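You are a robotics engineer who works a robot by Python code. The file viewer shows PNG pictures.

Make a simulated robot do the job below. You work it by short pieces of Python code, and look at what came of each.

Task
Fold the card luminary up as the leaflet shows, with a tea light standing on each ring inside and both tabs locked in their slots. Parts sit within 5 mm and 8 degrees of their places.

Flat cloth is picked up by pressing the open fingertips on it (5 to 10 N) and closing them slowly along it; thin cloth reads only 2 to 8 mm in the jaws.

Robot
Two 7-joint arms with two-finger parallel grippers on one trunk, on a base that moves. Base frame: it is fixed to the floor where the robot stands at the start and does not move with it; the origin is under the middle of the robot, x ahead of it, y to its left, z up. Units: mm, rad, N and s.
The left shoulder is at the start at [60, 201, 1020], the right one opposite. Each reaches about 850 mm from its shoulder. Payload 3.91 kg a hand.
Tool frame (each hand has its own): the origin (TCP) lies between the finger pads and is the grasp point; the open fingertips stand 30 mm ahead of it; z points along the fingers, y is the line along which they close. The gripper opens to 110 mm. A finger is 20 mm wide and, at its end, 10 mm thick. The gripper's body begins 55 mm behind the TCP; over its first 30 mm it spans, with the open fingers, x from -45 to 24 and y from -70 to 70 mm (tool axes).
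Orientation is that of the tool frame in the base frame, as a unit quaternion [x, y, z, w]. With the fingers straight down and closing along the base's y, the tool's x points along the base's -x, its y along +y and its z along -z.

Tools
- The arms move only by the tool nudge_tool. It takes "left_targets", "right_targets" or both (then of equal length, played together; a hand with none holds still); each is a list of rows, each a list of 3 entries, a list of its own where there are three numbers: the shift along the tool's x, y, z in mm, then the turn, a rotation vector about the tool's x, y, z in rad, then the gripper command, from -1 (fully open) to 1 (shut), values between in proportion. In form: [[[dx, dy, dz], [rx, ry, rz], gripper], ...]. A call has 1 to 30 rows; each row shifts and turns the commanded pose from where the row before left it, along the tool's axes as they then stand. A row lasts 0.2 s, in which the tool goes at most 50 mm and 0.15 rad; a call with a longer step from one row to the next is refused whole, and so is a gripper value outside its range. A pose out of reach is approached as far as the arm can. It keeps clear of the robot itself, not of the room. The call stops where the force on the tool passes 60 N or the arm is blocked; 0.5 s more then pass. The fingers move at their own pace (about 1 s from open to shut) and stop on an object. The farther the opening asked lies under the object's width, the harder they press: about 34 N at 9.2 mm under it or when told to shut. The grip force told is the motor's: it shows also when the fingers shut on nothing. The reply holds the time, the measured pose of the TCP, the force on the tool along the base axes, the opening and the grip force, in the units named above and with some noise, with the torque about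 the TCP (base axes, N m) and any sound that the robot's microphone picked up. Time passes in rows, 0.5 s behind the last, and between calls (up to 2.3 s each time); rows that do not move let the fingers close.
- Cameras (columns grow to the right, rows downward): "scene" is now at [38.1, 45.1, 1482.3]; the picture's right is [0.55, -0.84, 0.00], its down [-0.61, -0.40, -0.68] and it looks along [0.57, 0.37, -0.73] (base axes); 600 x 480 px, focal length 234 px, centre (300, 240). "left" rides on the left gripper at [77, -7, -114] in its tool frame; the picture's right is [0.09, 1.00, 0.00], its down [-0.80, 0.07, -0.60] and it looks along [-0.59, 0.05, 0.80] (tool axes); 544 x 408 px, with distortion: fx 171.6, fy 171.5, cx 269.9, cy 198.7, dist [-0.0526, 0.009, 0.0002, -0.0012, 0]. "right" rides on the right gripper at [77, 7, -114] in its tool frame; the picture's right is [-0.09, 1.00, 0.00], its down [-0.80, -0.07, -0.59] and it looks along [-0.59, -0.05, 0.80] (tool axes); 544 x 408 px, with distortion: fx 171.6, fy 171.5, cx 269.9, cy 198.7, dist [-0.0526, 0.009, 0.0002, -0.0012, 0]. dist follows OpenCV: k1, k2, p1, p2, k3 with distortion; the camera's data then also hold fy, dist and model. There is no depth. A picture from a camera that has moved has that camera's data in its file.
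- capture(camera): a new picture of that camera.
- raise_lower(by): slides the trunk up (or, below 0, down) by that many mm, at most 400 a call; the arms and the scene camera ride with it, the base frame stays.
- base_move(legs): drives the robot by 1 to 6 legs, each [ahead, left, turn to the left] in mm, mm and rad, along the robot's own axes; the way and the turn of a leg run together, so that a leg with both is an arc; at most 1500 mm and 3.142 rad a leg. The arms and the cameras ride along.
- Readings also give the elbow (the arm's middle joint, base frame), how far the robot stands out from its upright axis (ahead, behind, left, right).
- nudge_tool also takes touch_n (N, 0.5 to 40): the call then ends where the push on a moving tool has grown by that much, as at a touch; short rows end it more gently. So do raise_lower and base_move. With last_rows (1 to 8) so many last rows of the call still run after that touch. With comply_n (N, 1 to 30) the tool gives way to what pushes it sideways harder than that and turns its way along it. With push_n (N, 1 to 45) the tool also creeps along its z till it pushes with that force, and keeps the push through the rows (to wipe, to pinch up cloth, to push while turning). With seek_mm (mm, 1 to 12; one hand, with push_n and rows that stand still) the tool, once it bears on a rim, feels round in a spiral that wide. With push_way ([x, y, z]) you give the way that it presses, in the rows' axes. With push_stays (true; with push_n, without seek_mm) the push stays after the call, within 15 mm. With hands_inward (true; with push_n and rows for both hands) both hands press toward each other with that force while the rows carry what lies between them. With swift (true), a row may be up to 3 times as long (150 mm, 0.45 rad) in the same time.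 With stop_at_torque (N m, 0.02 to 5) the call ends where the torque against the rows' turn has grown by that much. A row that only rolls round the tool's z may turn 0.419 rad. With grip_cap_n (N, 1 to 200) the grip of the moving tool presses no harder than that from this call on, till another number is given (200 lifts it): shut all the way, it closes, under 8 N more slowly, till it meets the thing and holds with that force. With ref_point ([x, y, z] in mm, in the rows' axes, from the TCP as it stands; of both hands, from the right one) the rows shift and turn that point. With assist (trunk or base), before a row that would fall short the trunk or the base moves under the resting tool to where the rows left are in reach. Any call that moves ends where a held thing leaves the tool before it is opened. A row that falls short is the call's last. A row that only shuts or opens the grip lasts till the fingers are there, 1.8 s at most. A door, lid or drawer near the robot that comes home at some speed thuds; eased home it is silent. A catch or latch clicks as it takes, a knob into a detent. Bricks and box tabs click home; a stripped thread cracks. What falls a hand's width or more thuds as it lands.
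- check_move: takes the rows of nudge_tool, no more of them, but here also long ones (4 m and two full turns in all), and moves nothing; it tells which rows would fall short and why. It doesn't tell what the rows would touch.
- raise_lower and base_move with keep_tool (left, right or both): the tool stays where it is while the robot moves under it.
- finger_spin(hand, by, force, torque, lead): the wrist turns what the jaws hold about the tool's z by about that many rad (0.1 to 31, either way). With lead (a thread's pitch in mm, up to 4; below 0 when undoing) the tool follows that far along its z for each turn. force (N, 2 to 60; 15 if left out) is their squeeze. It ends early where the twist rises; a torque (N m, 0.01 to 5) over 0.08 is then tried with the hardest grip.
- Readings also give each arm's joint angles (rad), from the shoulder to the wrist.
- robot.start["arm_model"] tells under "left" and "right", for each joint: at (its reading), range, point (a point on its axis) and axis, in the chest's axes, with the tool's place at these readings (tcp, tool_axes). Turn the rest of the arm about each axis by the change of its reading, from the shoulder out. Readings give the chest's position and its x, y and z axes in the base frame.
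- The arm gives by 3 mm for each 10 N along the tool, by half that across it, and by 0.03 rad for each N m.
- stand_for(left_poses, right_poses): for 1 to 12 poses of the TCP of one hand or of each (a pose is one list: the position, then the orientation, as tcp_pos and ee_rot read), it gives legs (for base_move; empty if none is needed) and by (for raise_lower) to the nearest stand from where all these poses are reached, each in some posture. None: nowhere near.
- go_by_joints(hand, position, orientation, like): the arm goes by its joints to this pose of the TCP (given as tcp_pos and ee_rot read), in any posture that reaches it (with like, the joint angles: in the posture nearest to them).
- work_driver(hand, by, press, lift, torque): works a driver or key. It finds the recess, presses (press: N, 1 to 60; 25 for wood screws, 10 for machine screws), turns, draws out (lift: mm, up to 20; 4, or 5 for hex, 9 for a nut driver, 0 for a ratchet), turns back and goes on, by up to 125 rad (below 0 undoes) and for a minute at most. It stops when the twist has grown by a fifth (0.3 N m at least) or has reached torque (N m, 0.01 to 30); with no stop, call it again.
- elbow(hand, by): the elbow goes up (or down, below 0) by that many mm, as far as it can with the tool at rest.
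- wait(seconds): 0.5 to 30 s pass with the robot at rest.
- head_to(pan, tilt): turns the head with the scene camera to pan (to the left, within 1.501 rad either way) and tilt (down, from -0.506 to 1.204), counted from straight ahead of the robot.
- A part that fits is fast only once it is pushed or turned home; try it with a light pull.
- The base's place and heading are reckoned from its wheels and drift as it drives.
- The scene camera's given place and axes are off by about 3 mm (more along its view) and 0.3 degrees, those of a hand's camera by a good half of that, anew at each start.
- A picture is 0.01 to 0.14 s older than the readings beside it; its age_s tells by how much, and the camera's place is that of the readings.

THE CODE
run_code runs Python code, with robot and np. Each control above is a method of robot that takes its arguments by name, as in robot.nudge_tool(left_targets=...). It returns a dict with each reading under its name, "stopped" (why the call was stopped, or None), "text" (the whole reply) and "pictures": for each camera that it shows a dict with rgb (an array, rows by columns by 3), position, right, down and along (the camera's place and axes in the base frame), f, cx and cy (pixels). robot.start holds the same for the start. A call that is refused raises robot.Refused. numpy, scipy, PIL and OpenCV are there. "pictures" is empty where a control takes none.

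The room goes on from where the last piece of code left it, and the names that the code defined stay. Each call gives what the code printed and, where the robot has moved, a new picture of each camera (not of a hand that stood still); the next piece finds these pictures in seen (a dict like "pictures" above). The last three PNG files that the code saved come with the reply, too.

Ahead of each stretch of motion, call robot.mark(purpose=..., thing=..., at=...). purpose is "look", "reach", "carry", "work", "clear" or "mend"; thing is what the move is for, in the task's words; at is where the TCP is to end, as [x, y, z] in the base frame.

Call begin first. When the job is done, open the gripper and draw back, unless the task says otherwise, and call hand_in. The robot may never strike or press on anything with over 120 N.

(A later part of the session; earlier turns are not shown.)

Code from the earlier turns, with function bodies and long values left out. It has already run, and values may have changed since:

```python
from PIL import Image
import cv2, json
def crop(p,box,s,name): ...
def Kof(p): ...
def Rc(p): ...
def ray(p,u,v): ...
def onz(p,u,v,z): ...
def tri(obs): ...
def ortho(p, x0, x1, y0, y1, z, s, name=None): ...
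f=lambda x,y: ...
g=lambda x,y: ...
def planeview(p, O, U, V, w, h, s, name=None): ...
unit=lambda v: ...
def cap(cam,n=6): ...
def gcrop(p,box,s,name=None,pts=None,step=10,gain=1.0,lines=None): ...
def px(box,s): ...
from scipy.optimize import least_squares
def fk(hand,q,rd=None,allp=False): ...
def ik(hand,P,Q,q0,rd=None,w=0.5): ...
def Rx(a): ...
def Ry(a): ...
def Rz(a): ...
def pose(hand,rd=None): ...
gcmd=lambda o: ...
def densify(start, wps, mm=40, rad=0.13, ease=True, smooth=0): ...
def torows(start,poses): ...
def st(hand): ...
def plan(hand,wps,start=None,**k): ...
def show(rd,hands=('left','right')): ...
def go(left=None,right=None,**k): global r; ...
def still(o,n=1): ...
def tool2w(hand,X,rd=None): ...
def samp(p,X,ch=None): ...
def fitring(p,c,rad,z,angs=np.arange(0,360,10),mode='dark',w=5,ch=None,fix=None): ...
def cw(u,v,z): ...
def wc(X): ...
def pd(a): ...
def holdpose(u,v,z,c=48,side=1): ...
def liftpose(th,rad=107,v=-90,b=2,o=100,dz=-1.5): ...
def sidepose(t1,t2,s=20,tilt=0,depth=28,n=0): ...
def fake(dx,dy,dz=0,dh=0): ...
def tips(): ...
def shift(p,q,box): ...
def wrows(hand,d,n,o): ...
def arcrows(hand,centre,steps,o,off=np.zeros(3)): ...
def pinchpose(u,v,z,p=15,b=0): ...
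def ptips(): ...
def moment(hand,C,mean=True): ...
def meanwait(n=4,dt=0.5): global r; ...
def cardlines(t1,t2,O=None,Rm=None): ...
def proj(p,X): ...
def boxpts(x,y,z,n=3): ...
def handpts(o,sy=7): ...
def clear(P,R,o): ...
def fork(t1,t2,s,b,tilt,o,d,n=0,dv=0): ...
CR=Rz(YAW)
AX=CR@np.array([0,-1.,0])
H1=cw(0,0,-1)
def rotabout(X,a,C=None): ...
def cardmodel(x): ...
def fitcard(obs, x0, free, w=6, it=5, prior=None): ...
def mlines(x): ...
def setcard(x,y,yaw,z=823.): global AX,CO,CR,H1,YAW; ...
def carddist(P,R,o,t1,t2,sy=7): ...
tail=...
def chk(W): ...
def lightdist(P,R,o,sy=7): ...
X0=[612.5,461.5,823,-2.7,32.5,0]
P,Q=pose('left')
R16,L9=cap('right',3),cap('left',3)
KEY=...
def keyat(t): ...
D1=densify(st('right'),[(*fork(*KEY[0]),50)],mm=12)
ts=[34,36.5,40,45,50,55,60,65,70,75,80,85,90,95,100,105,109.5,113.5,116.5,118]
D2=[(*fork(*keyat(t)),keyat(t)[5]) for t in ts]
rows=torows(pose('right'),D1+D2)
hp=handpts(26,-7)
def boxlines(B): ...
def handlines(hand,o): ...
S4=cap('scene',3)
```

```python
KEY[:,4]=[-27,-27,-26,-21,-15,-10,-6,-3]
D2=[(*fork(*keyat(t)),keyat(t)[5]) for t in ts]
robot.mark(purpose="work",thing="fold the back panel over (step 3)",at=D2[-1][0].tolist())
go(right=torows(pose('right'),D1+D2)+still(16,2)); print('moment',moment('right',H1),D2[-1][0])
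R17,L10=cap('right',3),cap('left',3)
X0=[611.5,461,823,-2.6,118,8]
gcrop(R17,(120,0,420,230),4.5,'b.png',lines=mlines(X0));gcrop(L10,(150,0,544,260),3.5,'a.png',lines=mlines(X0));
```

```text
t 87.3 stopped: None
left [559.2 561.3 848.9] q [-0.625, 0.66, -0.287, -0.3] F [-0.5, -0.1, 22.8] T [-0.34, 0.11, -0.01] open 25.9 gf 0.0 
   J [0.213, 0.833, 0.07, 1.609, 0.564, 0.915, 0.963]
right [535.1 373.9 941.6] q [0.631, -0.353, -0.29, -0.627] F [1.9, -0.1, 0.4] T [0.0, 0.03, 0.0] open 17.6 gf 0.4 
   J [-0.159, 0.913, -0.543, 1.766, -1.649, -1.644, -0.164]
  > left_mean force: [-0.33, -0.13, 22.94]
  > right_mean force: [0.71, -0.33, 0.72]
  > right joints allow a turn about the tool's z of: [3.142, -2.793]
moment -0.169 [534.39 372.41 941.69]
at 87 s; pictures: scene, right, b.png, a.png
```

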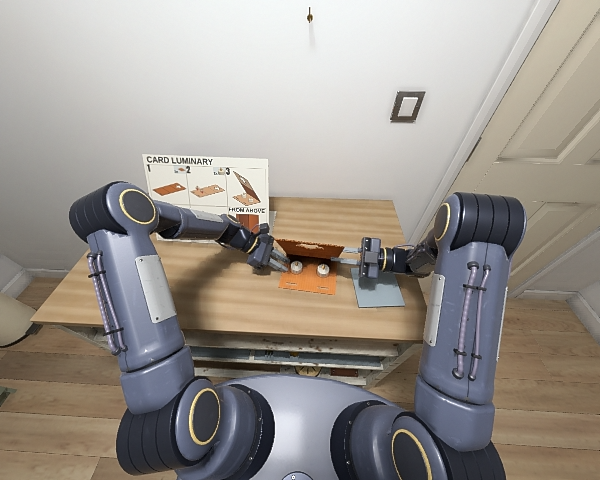

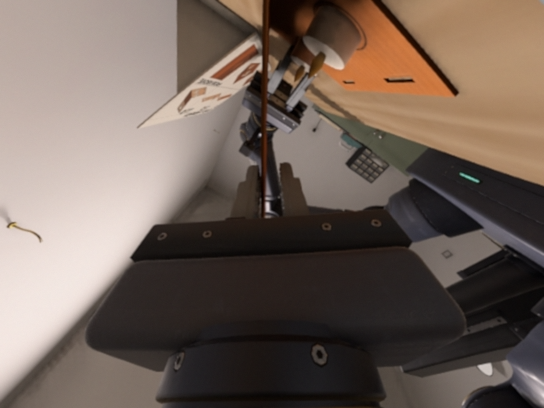

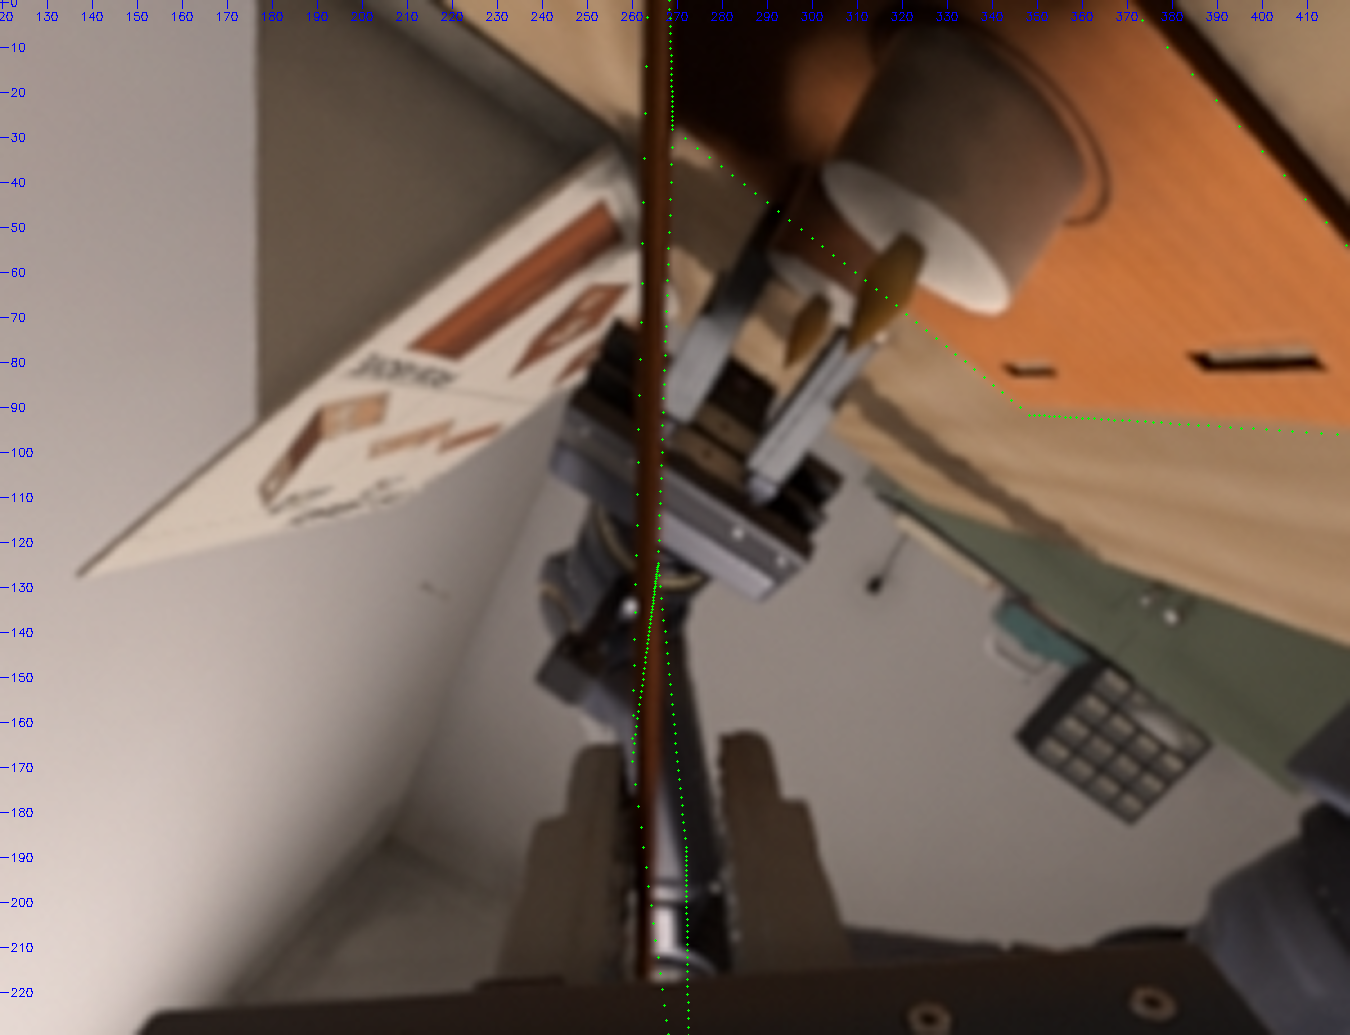

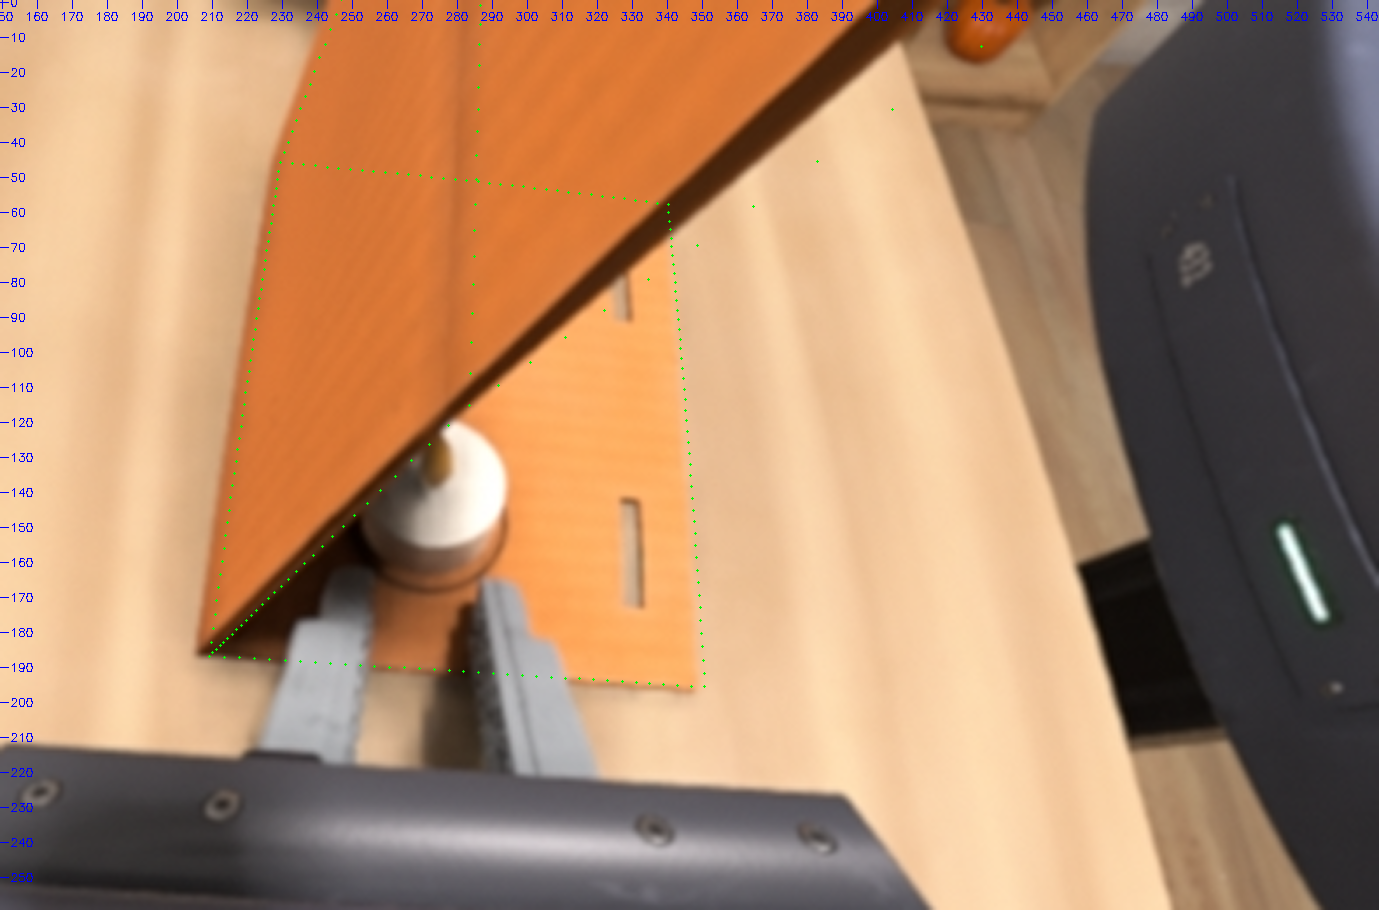

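```python
setcard(612.5,461.0,-2.6)
D3=[(*fork(118.5,10,20,90,0,13,28),12),(*fork(119,12.5,20,90,2.5,7,28),0),(*fork(119,15,20,90,5,2,28),0)]
print([clear(*d) for d in D3])
robot.mark(purpose="work",thing="fold the leaf panel down (step 4)",at=fork(120,120,20,90,5,2,28)[0].tolist())
go(right=torows(pose('right'),D3)+still(0,3),grip_cap_n=18); print(D3[-1][0])
R18,L11=cap('right',3),cap('left',3)
X0=[612.5,461,823,-2.6,119,15]
gcrop(R18,(180,0,480,230),4.5,'b.png',lines=mlines(X0),gain=1.4);gcrop(L11,(150,0,544,260),3.5,'a.png',lines=mlines(X0));
```

```text
[{'fing': 90, 'body': 49, 'wr': 64, 'cam': 8}, {'fing': 92, 'body': 44, 'wr': 60, 'cam': 8}, {'fing': 92, 'body': 41, 'wr': 56, 'cam': 8}]
t 89.3 stopped: None
left [559.4 561.3 849. ] q [-0.625, 0.66, -0.287, -0.3] F [0.0, -0.1, 22.7] T [-0.35, 0.15, -0.01] open 25.9 gf 0.0 
   J [0.213, 0.829, 0.07, 1.609, 0.564, 0.915, 0.963]
right [536.8 373.6 942.5] q [-0.629, 0.265, 0.292, 0.669] F [0.9, 0.7, 0.4] T [-0.03, 0.22, -0.01] open 2.4 gf 17.3 
   J [-0.082, 0.972, -0.463, 1.674, -1.696, -1.751, -0.286]
  > left_mean force: [-0.18, -0.21, 22.99]
  > right_mean force: [0.08, 0.59, -0.14]
  > right joints allow a turn about the tool's z of: [3.316, -2.618]
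[537.17 372.33 942.91]
at 89 s; pictures: scene, right, b.png, a.png
```

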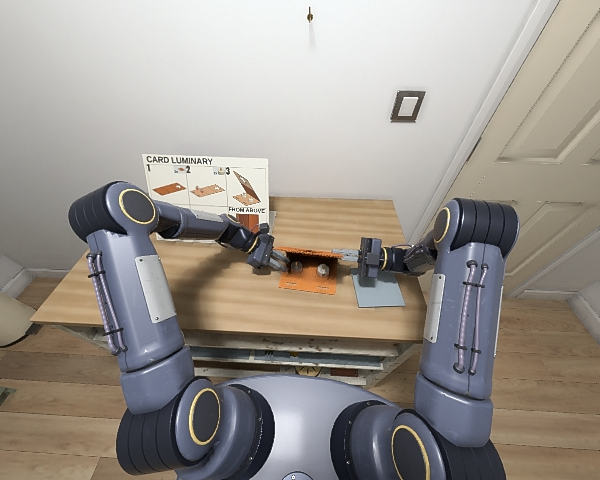

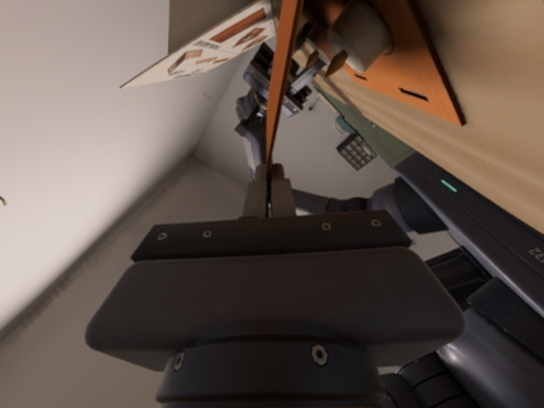

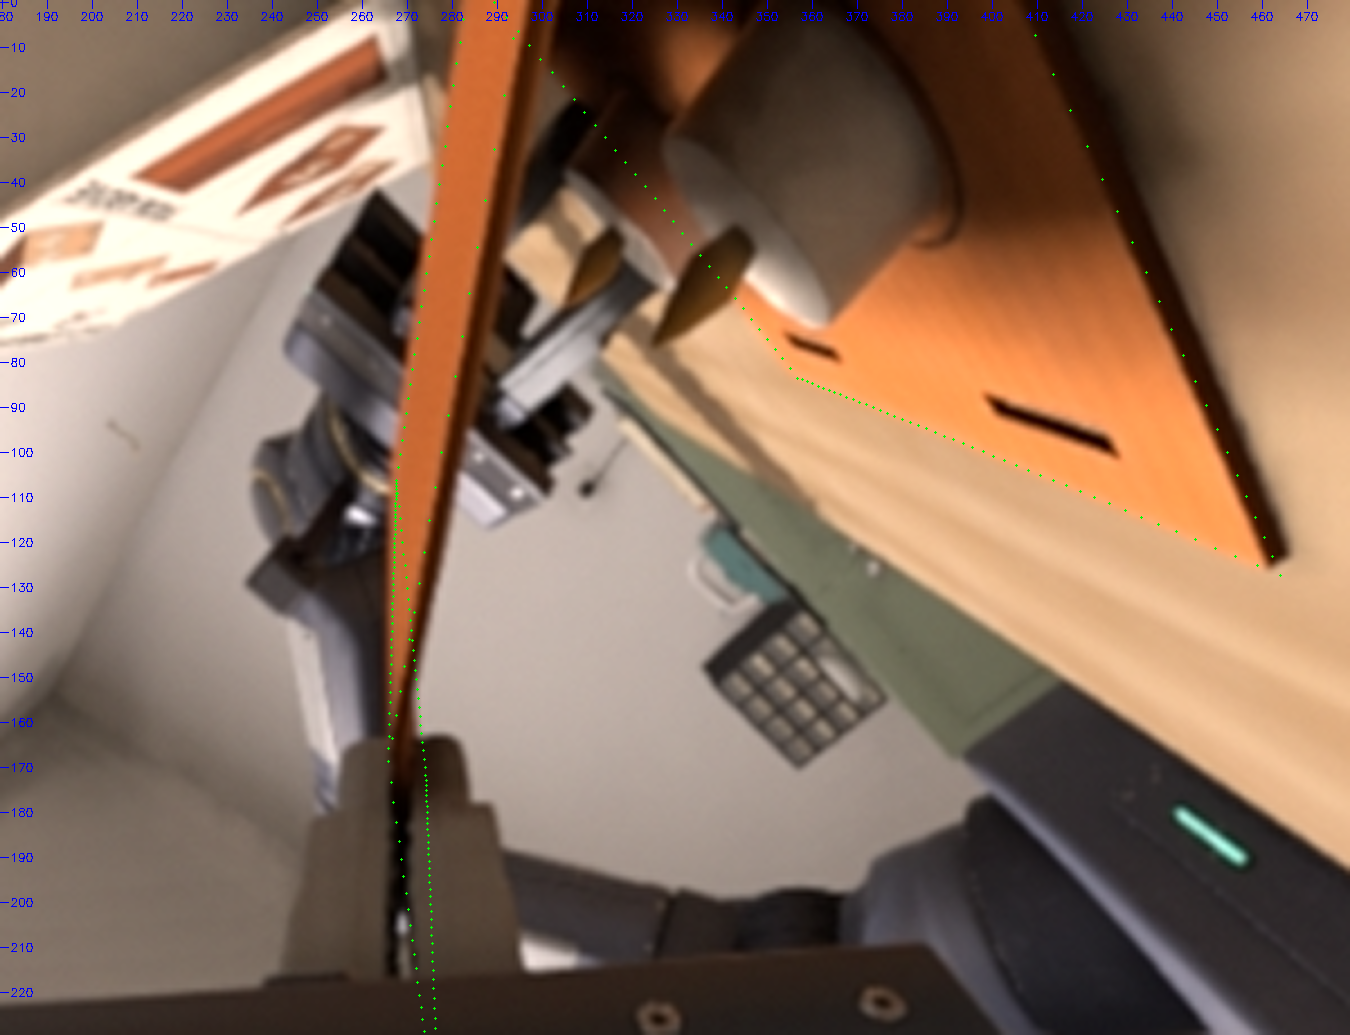

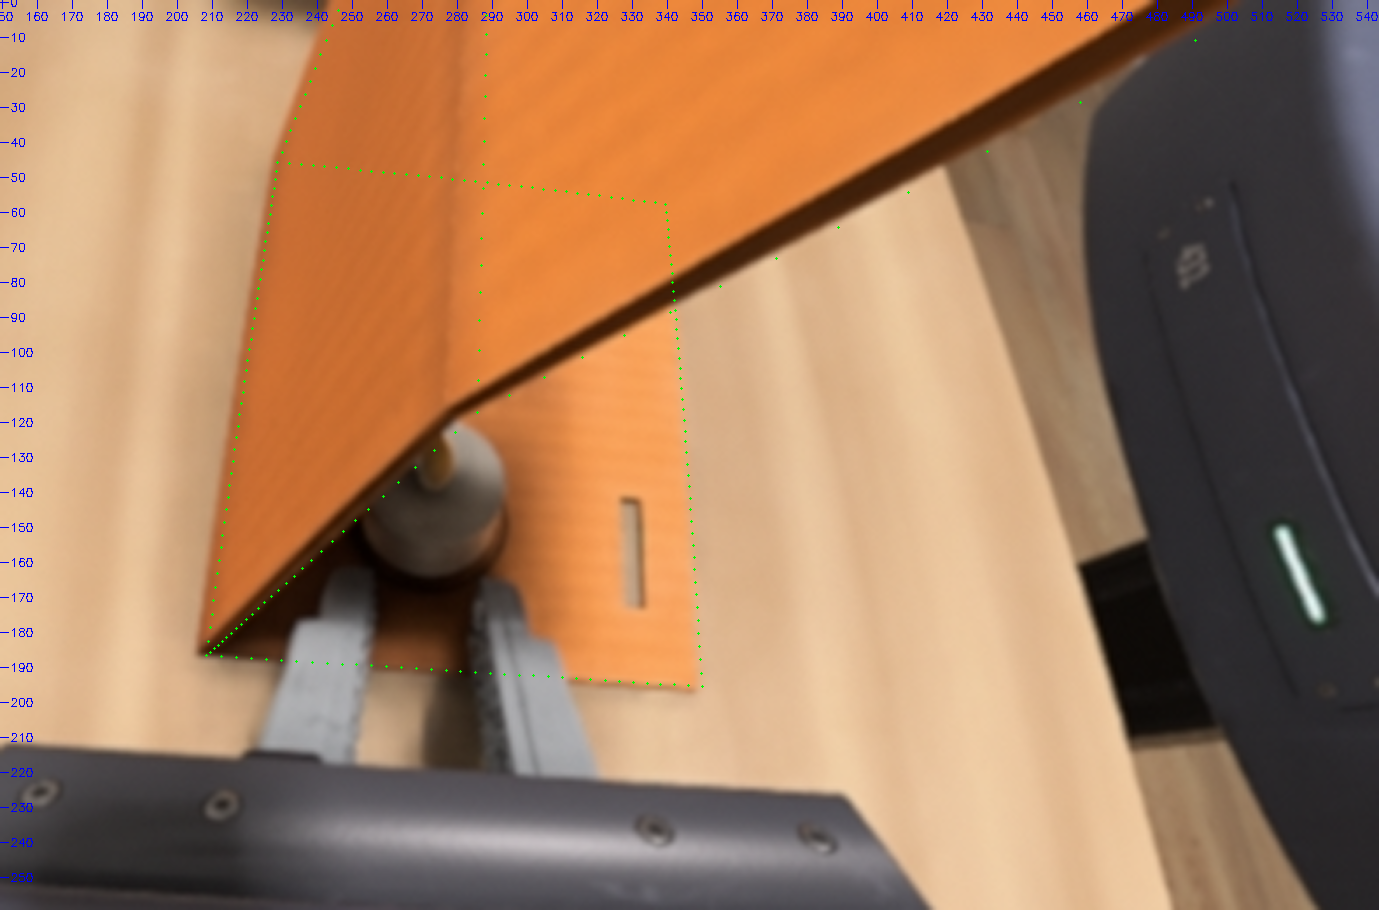

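```python
setcard(613.2,461.0,-2.6)
P,Q=pose('right'); H2=cw(*(120*pd(119.2))); H2t=(H2-P)@Q; print(H2t)
def state():
    P,Q=pose('right'); C=wc(P+Q@H2t); Cn=wc(P+Q@(H2t+(Q.T@AX)*85)); y=CR.T@Q[:,1]
    phi=np.degrees(np.arctan2(-y[0],y[2]))%360; t1=np.degrees(np.arctan2(Cn[2],Cn[0]))
    print('ridge mid',C,'at hand',Cn,'r',np.hypot(Cn[0],Cn[2]).round(1),'t1',t1.round(1),'phi',phi.round(1),'edge',(Cn+119*pd(phi))[[0,2]],'skew',np.degrees(y[1]).round(2)); return t1,phi-t1
state()
go(right=arcrows('right',H2,[2,4,6,6,6,6,6,6,6,5,2],0)+still(0,2)); t1,t2=state()
R18,L11=cap('right',3),cap('left',3)
X0=[613.2,461,823,-2.6,t1,t2]
gcrop(R18,(180,0,544,230),3.5,'b.png',lines=mlines(X0),gain=1.2);gcrop(L11,(150,0,544,260),3.5,'a.png',lines=mlines(X0));
```

```text
[28.17  0.48 88.63]
ridge mid [-58.54   0.   104.75] at hand [-58.54 -85.   104.75] r 120.0 t1 119.2 phi 133.5 edge [-140.39  191.14] skew 0.23
t 92.0 stopped: None
left [559.4 561.4 849. ] q [-0.626, 0.661, -0.285, -0.299] F [-0.9, 0.1, 22.6] T [-0.37, 0.12, 0.02] open 25.9 gf 0.1 
   J [0.213, 0.831, 0.07, 1.609, 0.564, 0.915, 0.963]
right [532.3 372.6 924. ] q [0.708, 0.07, 0.038, -0.702] F [0.1, -0.2, -0.2] T [-0.1, 0.22, -0.02] open 2.5 gf 18.8 
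   J [-0.066, 0.972, -0.442, 1.669, -1.77, -1.681, -1.255]
  > left_mean force: [-0.08, -0.2, 22.48]
  > right_mean force: [0.12, 0.58, -0.33]
  > right joints allow a turn about the tool's z of: [4.189, -1.745]
ridge mid [-56.96  -1.16 103.75] at hand [-56.96 -86.16 103.75] r 118.4 t1 118.8 phi 188.8 edge [-174.57   85.61] skew 0.11
at 92 s; pictures: scene, right, b.png, a.png
```

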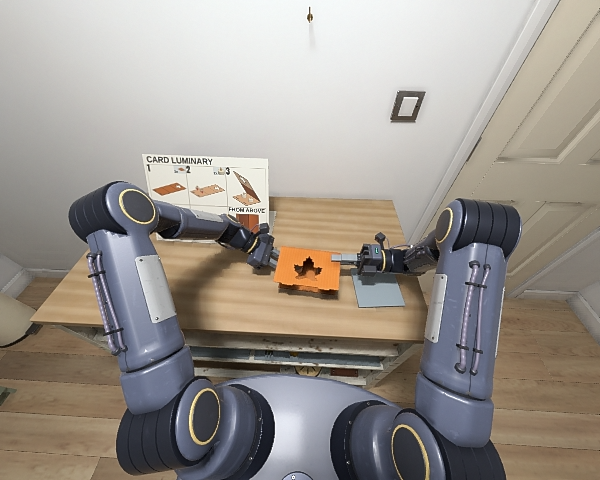

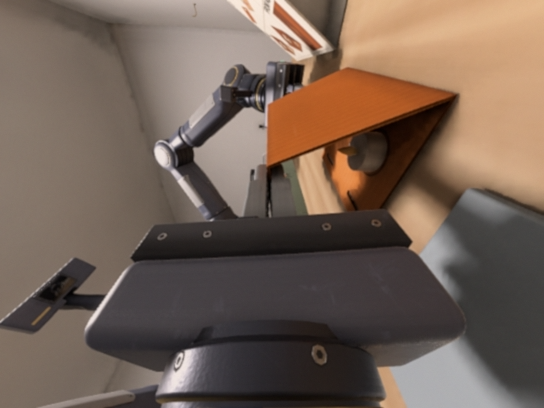

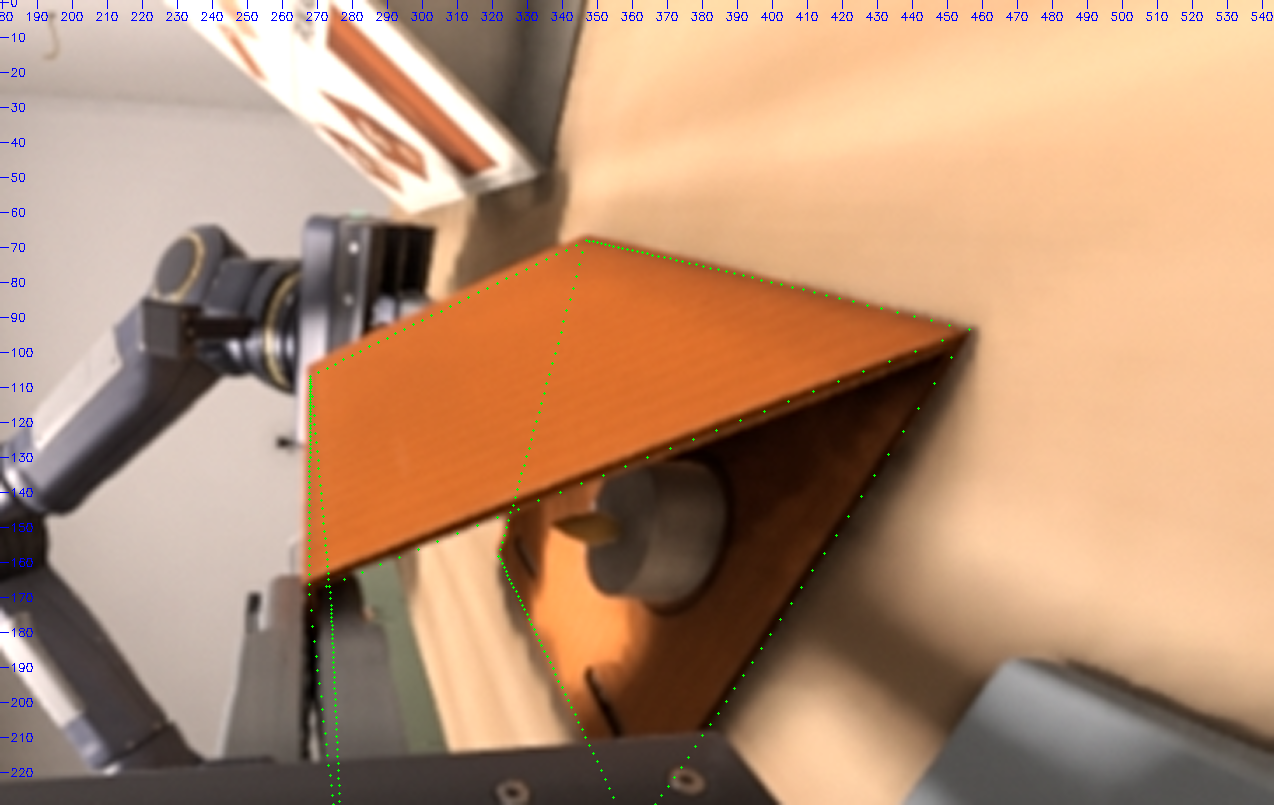

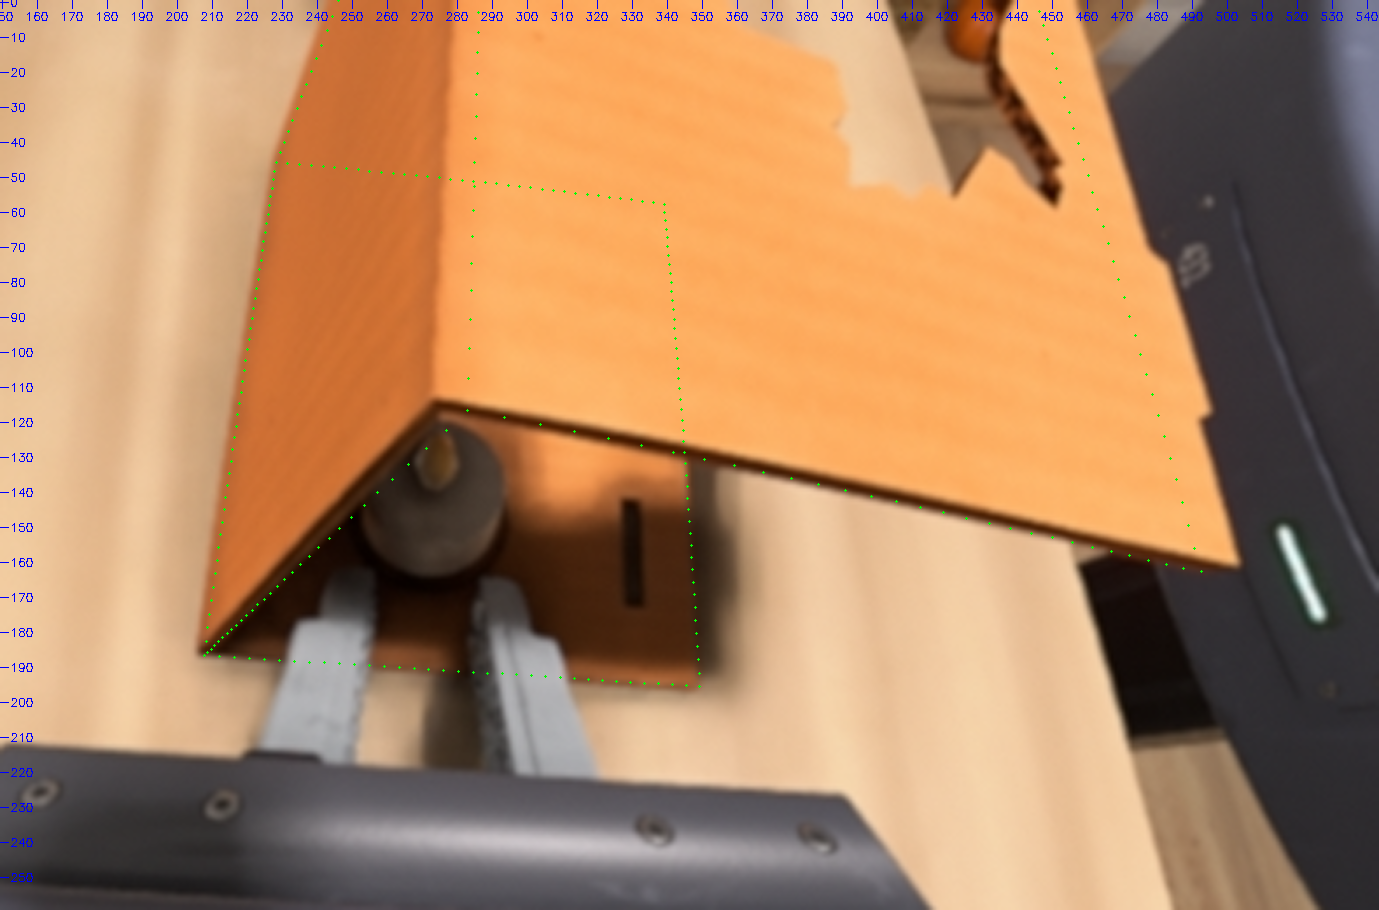

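```python
P,Q=pose('right'); H2=P+Q@H2t
go(right=arcrows('right',H2,[2,4,6,6,6,6,6,5,3,1],0)+still(0,2)); t1,t2=state()
print(clear(*pose('right'),2))
R19,L12,S5=cap('right',3),cap('left',4),cap('scene',4)
X0=[613.2,461,823,-2.6,t1,t2]
gcrop(R19,(180,0,544,300),3,'b.png',lines=mlines(X0),gain=1.2);gcrop(L12,(240,40,380,215),7,'a.png',gain=1.1);gcrop(S5,(262,235,402,315),9,'c.png',gain=1.2);
```

```text
t 94.5 stopped: None
left [559.4 561.3 849. ] q [-0.625, 0.661, -0.287, -0.301] F [-0.1, -1.6, 22.3] T [-0.34, 0.1, 0.01] open 25.9 gf 0.0 
   J [0.213, 0.831, 0.07, 1.609, 0.565, 0.915, 0.963]
right [538.1 373.6 911.7] q [0.654, 0.334, 0.303, -0.607] F [2.3, 1.0, -0.2] T [-0.24, 0.23, -0.06] open 2.5 gf 18.3 
   J [-0.051, 0.965, -0.417, 1.669, -1.782, -1.588, -2.033]
  > left_mean force: [-0.87, -0.28, 23.02]
  > right_mean force: [1.39, 0.41, -0.2]
  > right joints allow a turn about the tool's z of: [5.061, -1.047]
ridge mid [-58.89   0.2  104.01] at hand [-58.89 -84.8  104.01] r 119.5 t1 119.5 phi 233.7 edge [-129.32    8.09] skew -0.17
{'fing': 68, 'body': 11, 'wr': 44, 'cam': 122}
at 95 s; pictures: scene, right, b.png, a.png, c.png
```

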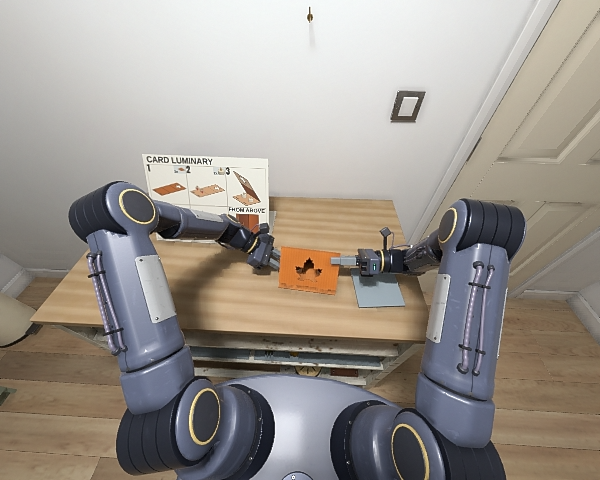

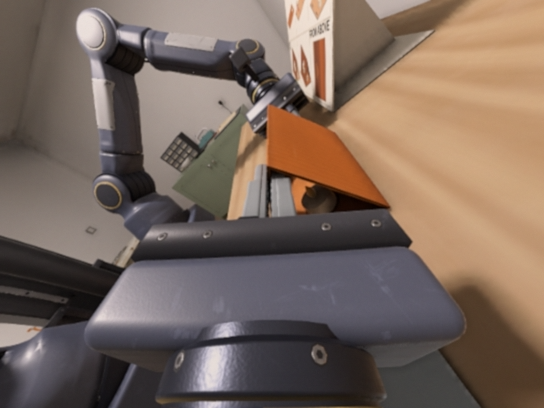

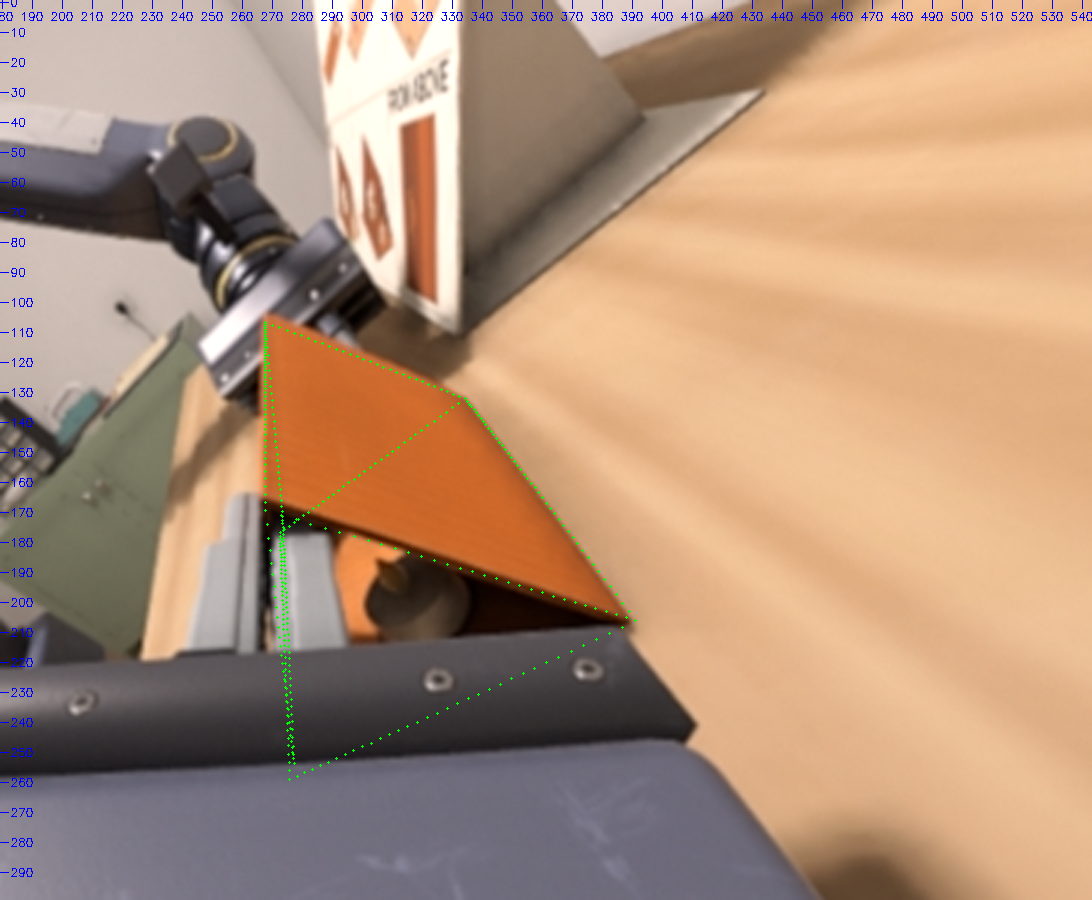

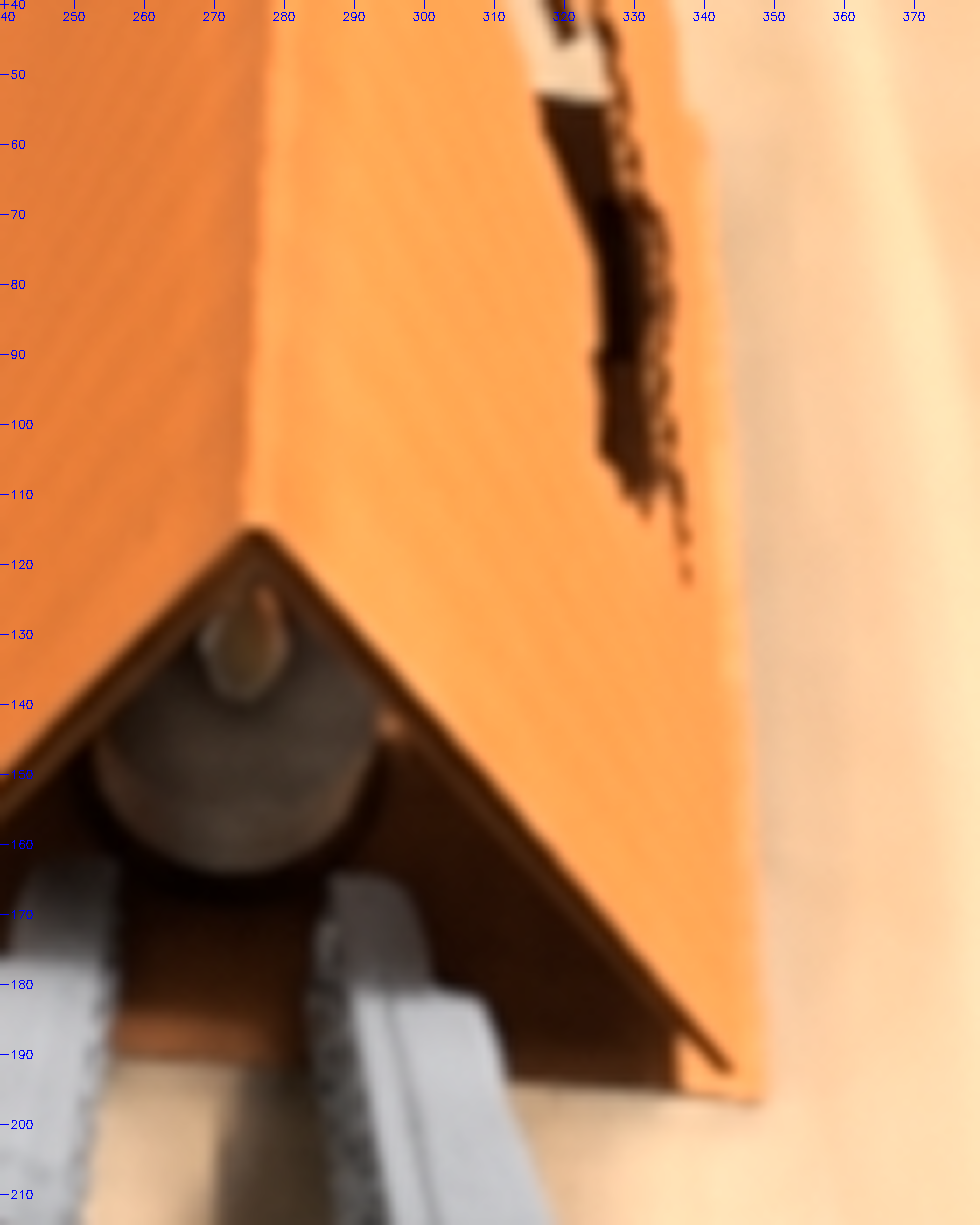

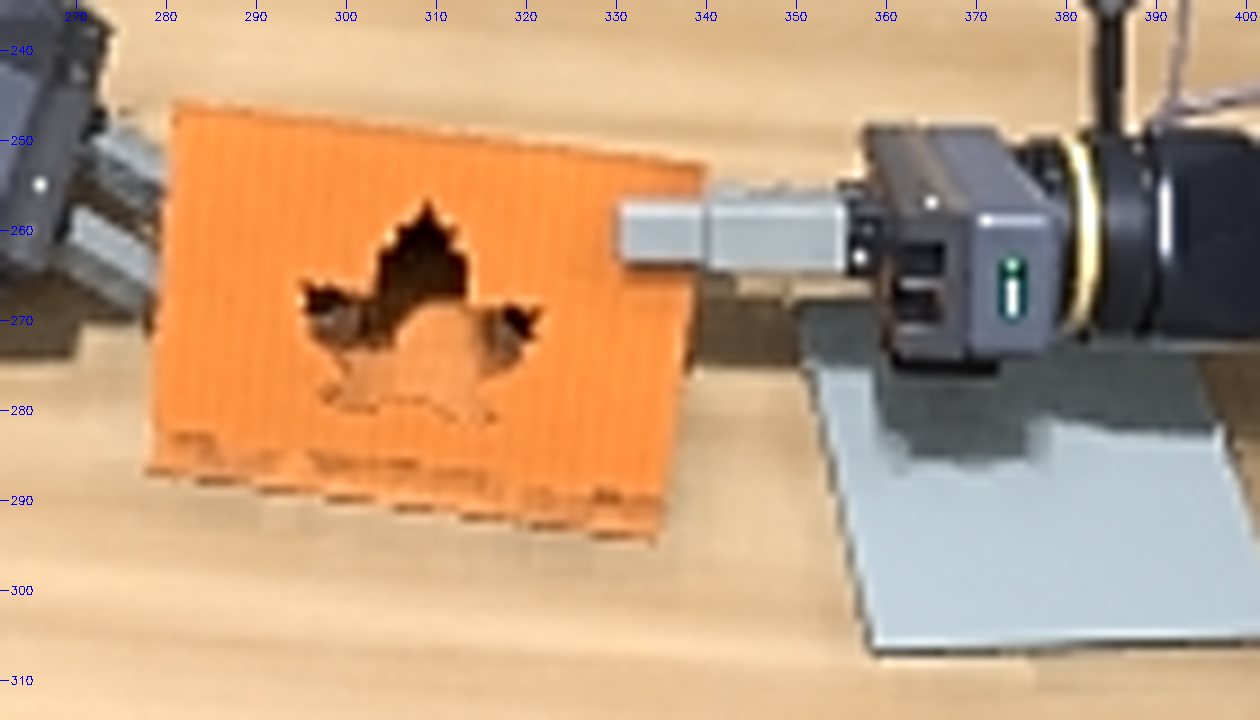

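```python
fa=px((150,20),5)
# base features in L9 (card frame)
ring=[]
for c in ((551,417),(555,509)):
    ring.append(fitring(L9,c,22.5,825,np.arange(0,190,10),w=4)[0])
print(ring)
obj=np.array([[-139,90,0],[-139,-90,0],[0,90,0],[0,-90,0],[-120.4,67.5,0],[-120.4,32.5,0],[-120.4,-32.5,0],[-120.4,-67.5,0]],float)
img=np.array([fa(995,886),fa(949,182),fa(290,835),fa(390,122),fa(906,770),fa(897,610),fa(890,361),fa(880,241)])
ok,rv,tv=cv2.solvePnP(obj,img,Kof(L9),np.array(L9['dist']))
Rm=cv2.Rodrigues(rv)[0]; LC=dict(L12,position=(-Rm.T@tv).ravel(),right=Rm[0],down=Rm[1],along=Rm[2])
print(LC['position'],wc(L9['position']),(proj(LC,obj)-img).round(1).tolist())
def onv(p,u,v,vv=90):
    o,d=ray(p,u,v); return o+d*(vv-o[1])/d[1]
def leftstate(ridge,corner,Lf=118):
    s=least_squares(lambda x:np.r_[(proj(LC,[0,90,-1]+120*pd(x[0]))[0]-ridge)*[1,.2],(proj(LC,[0,90,-1]+120*pd(x[0])+Lf*pd(x[0]+x[1]))[0]-corner)*[1,.2]],[119,114])
    t1,t2=s.x; print('t1,t2',s.x,'res',s.fun,'edge',(120*pd(t1)+Lf*pd(t1+t2)+[0,0,-1])[[0,2]],'tab',(120*pd(t1)+(Lf+3)*pd(t1+t2)+[0,0,-1])[[0,2]])
fb=px((240,40),7)
print(onv(LC,*fb(256,540)),onv(LC,*fb(729,1072)))
leftstate(fb(256,540),fb(729,1072))
a=gcrop(L12,(315,165,360,205),16,gain=1.0);b=gcrop(L11,(315,165,360,205),16,gain=1.6);Image.fromarray(np.hstack([a,b])).save('a.png')
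```

```text
[array([551.29, 419.41,  21.66]), array([555.53, 510.01,  21.45])]
[-51.94 130.65 160.46] [-51.88 132.88 159.6 ] [[0.2, -0.9], [0.3, -0.0], [-0.3, 0.5], [-0.0, -0.1], [-0.5, -0.3], [0.3, 0.6], [-0.4, -0.0], [0.4, 0.4]]
[-55.45  90.   107.55] [-128.28   90.     10.85]
t1,t2 [117.62 114.71] res [-0.07  0.8  -0.   -0.06] edge [-127.74   11.91] tab [-129.58    9.54]
at 95 s; pictures: a.png
```

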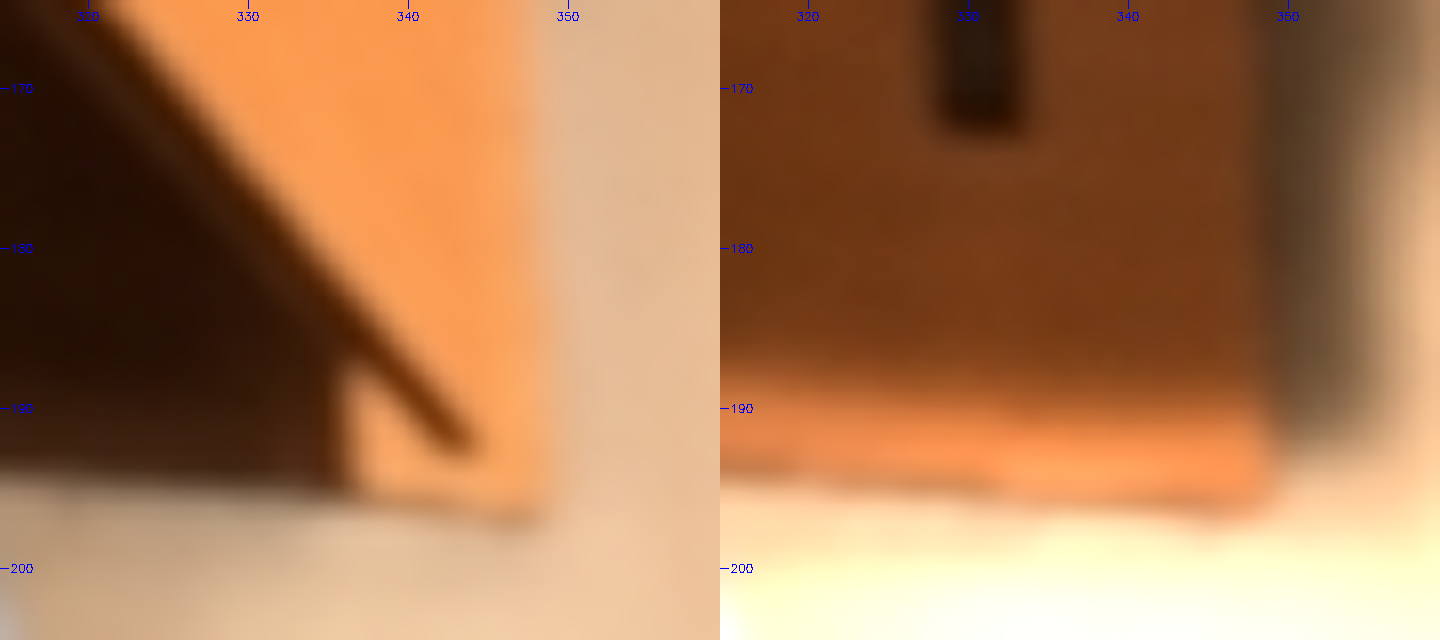

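```python
P,Q=pose('right'); H2=P+Q@H2t
robot.mark(purpose="work",thing="tabs into their slots",at=[538,373.6,908])
go(right=arcrows('right',H2,[1.5,1.5,1.3,1.0],0)+still(0,2)); t1,t2=state()
L12,S5=cap('left',4),cap('scene',4)
gcrop(L12,(240,40,380,215),7,'a.png',gain=1.0);gcrop(S5,(262,235,362,305),12,'c.png',gain=1.1);
```

```text
t 95.8 stopped: None
left [559.4 561.3 849. ] q [-0.625, 0.661, -0.287, -0.301] F [-0.5, 0.1, 23.2] T [-0.35, 0.14, -0.03] open 25.9 gf 0.1 
   J [0.213, 0.831, 0.07, 1.609, 0.564, 0.915, 0.963]
right [540.1 371.5 910. ] q [0.64, 0.363, 0.334, -0.589] F [1.3, 0.0, -0.6] T [-0.31, 0.24, -0.06] open 2.5 gf 17.3 
   J [-0.045, 0.963, -0.41, 1.669, -1.782, -1.576, -2.128]
  > left_mean force: [-0.81, 0.16, 23.16]
  > right_mean force: [1.58, -0.11, -0.09]
  > right joints allow a turn about the tool's z of: [5.061, -0.873]
ridge mid [-58.22  -1.83 103.5 ] at hand [-58.22 -86.83 103.5 ] r 118.7 t1 119.4 phi 239.2 edge [-119.09    1.25] skew -0.2
at 96 s; pictures: scene, right, a.png, c.png
```

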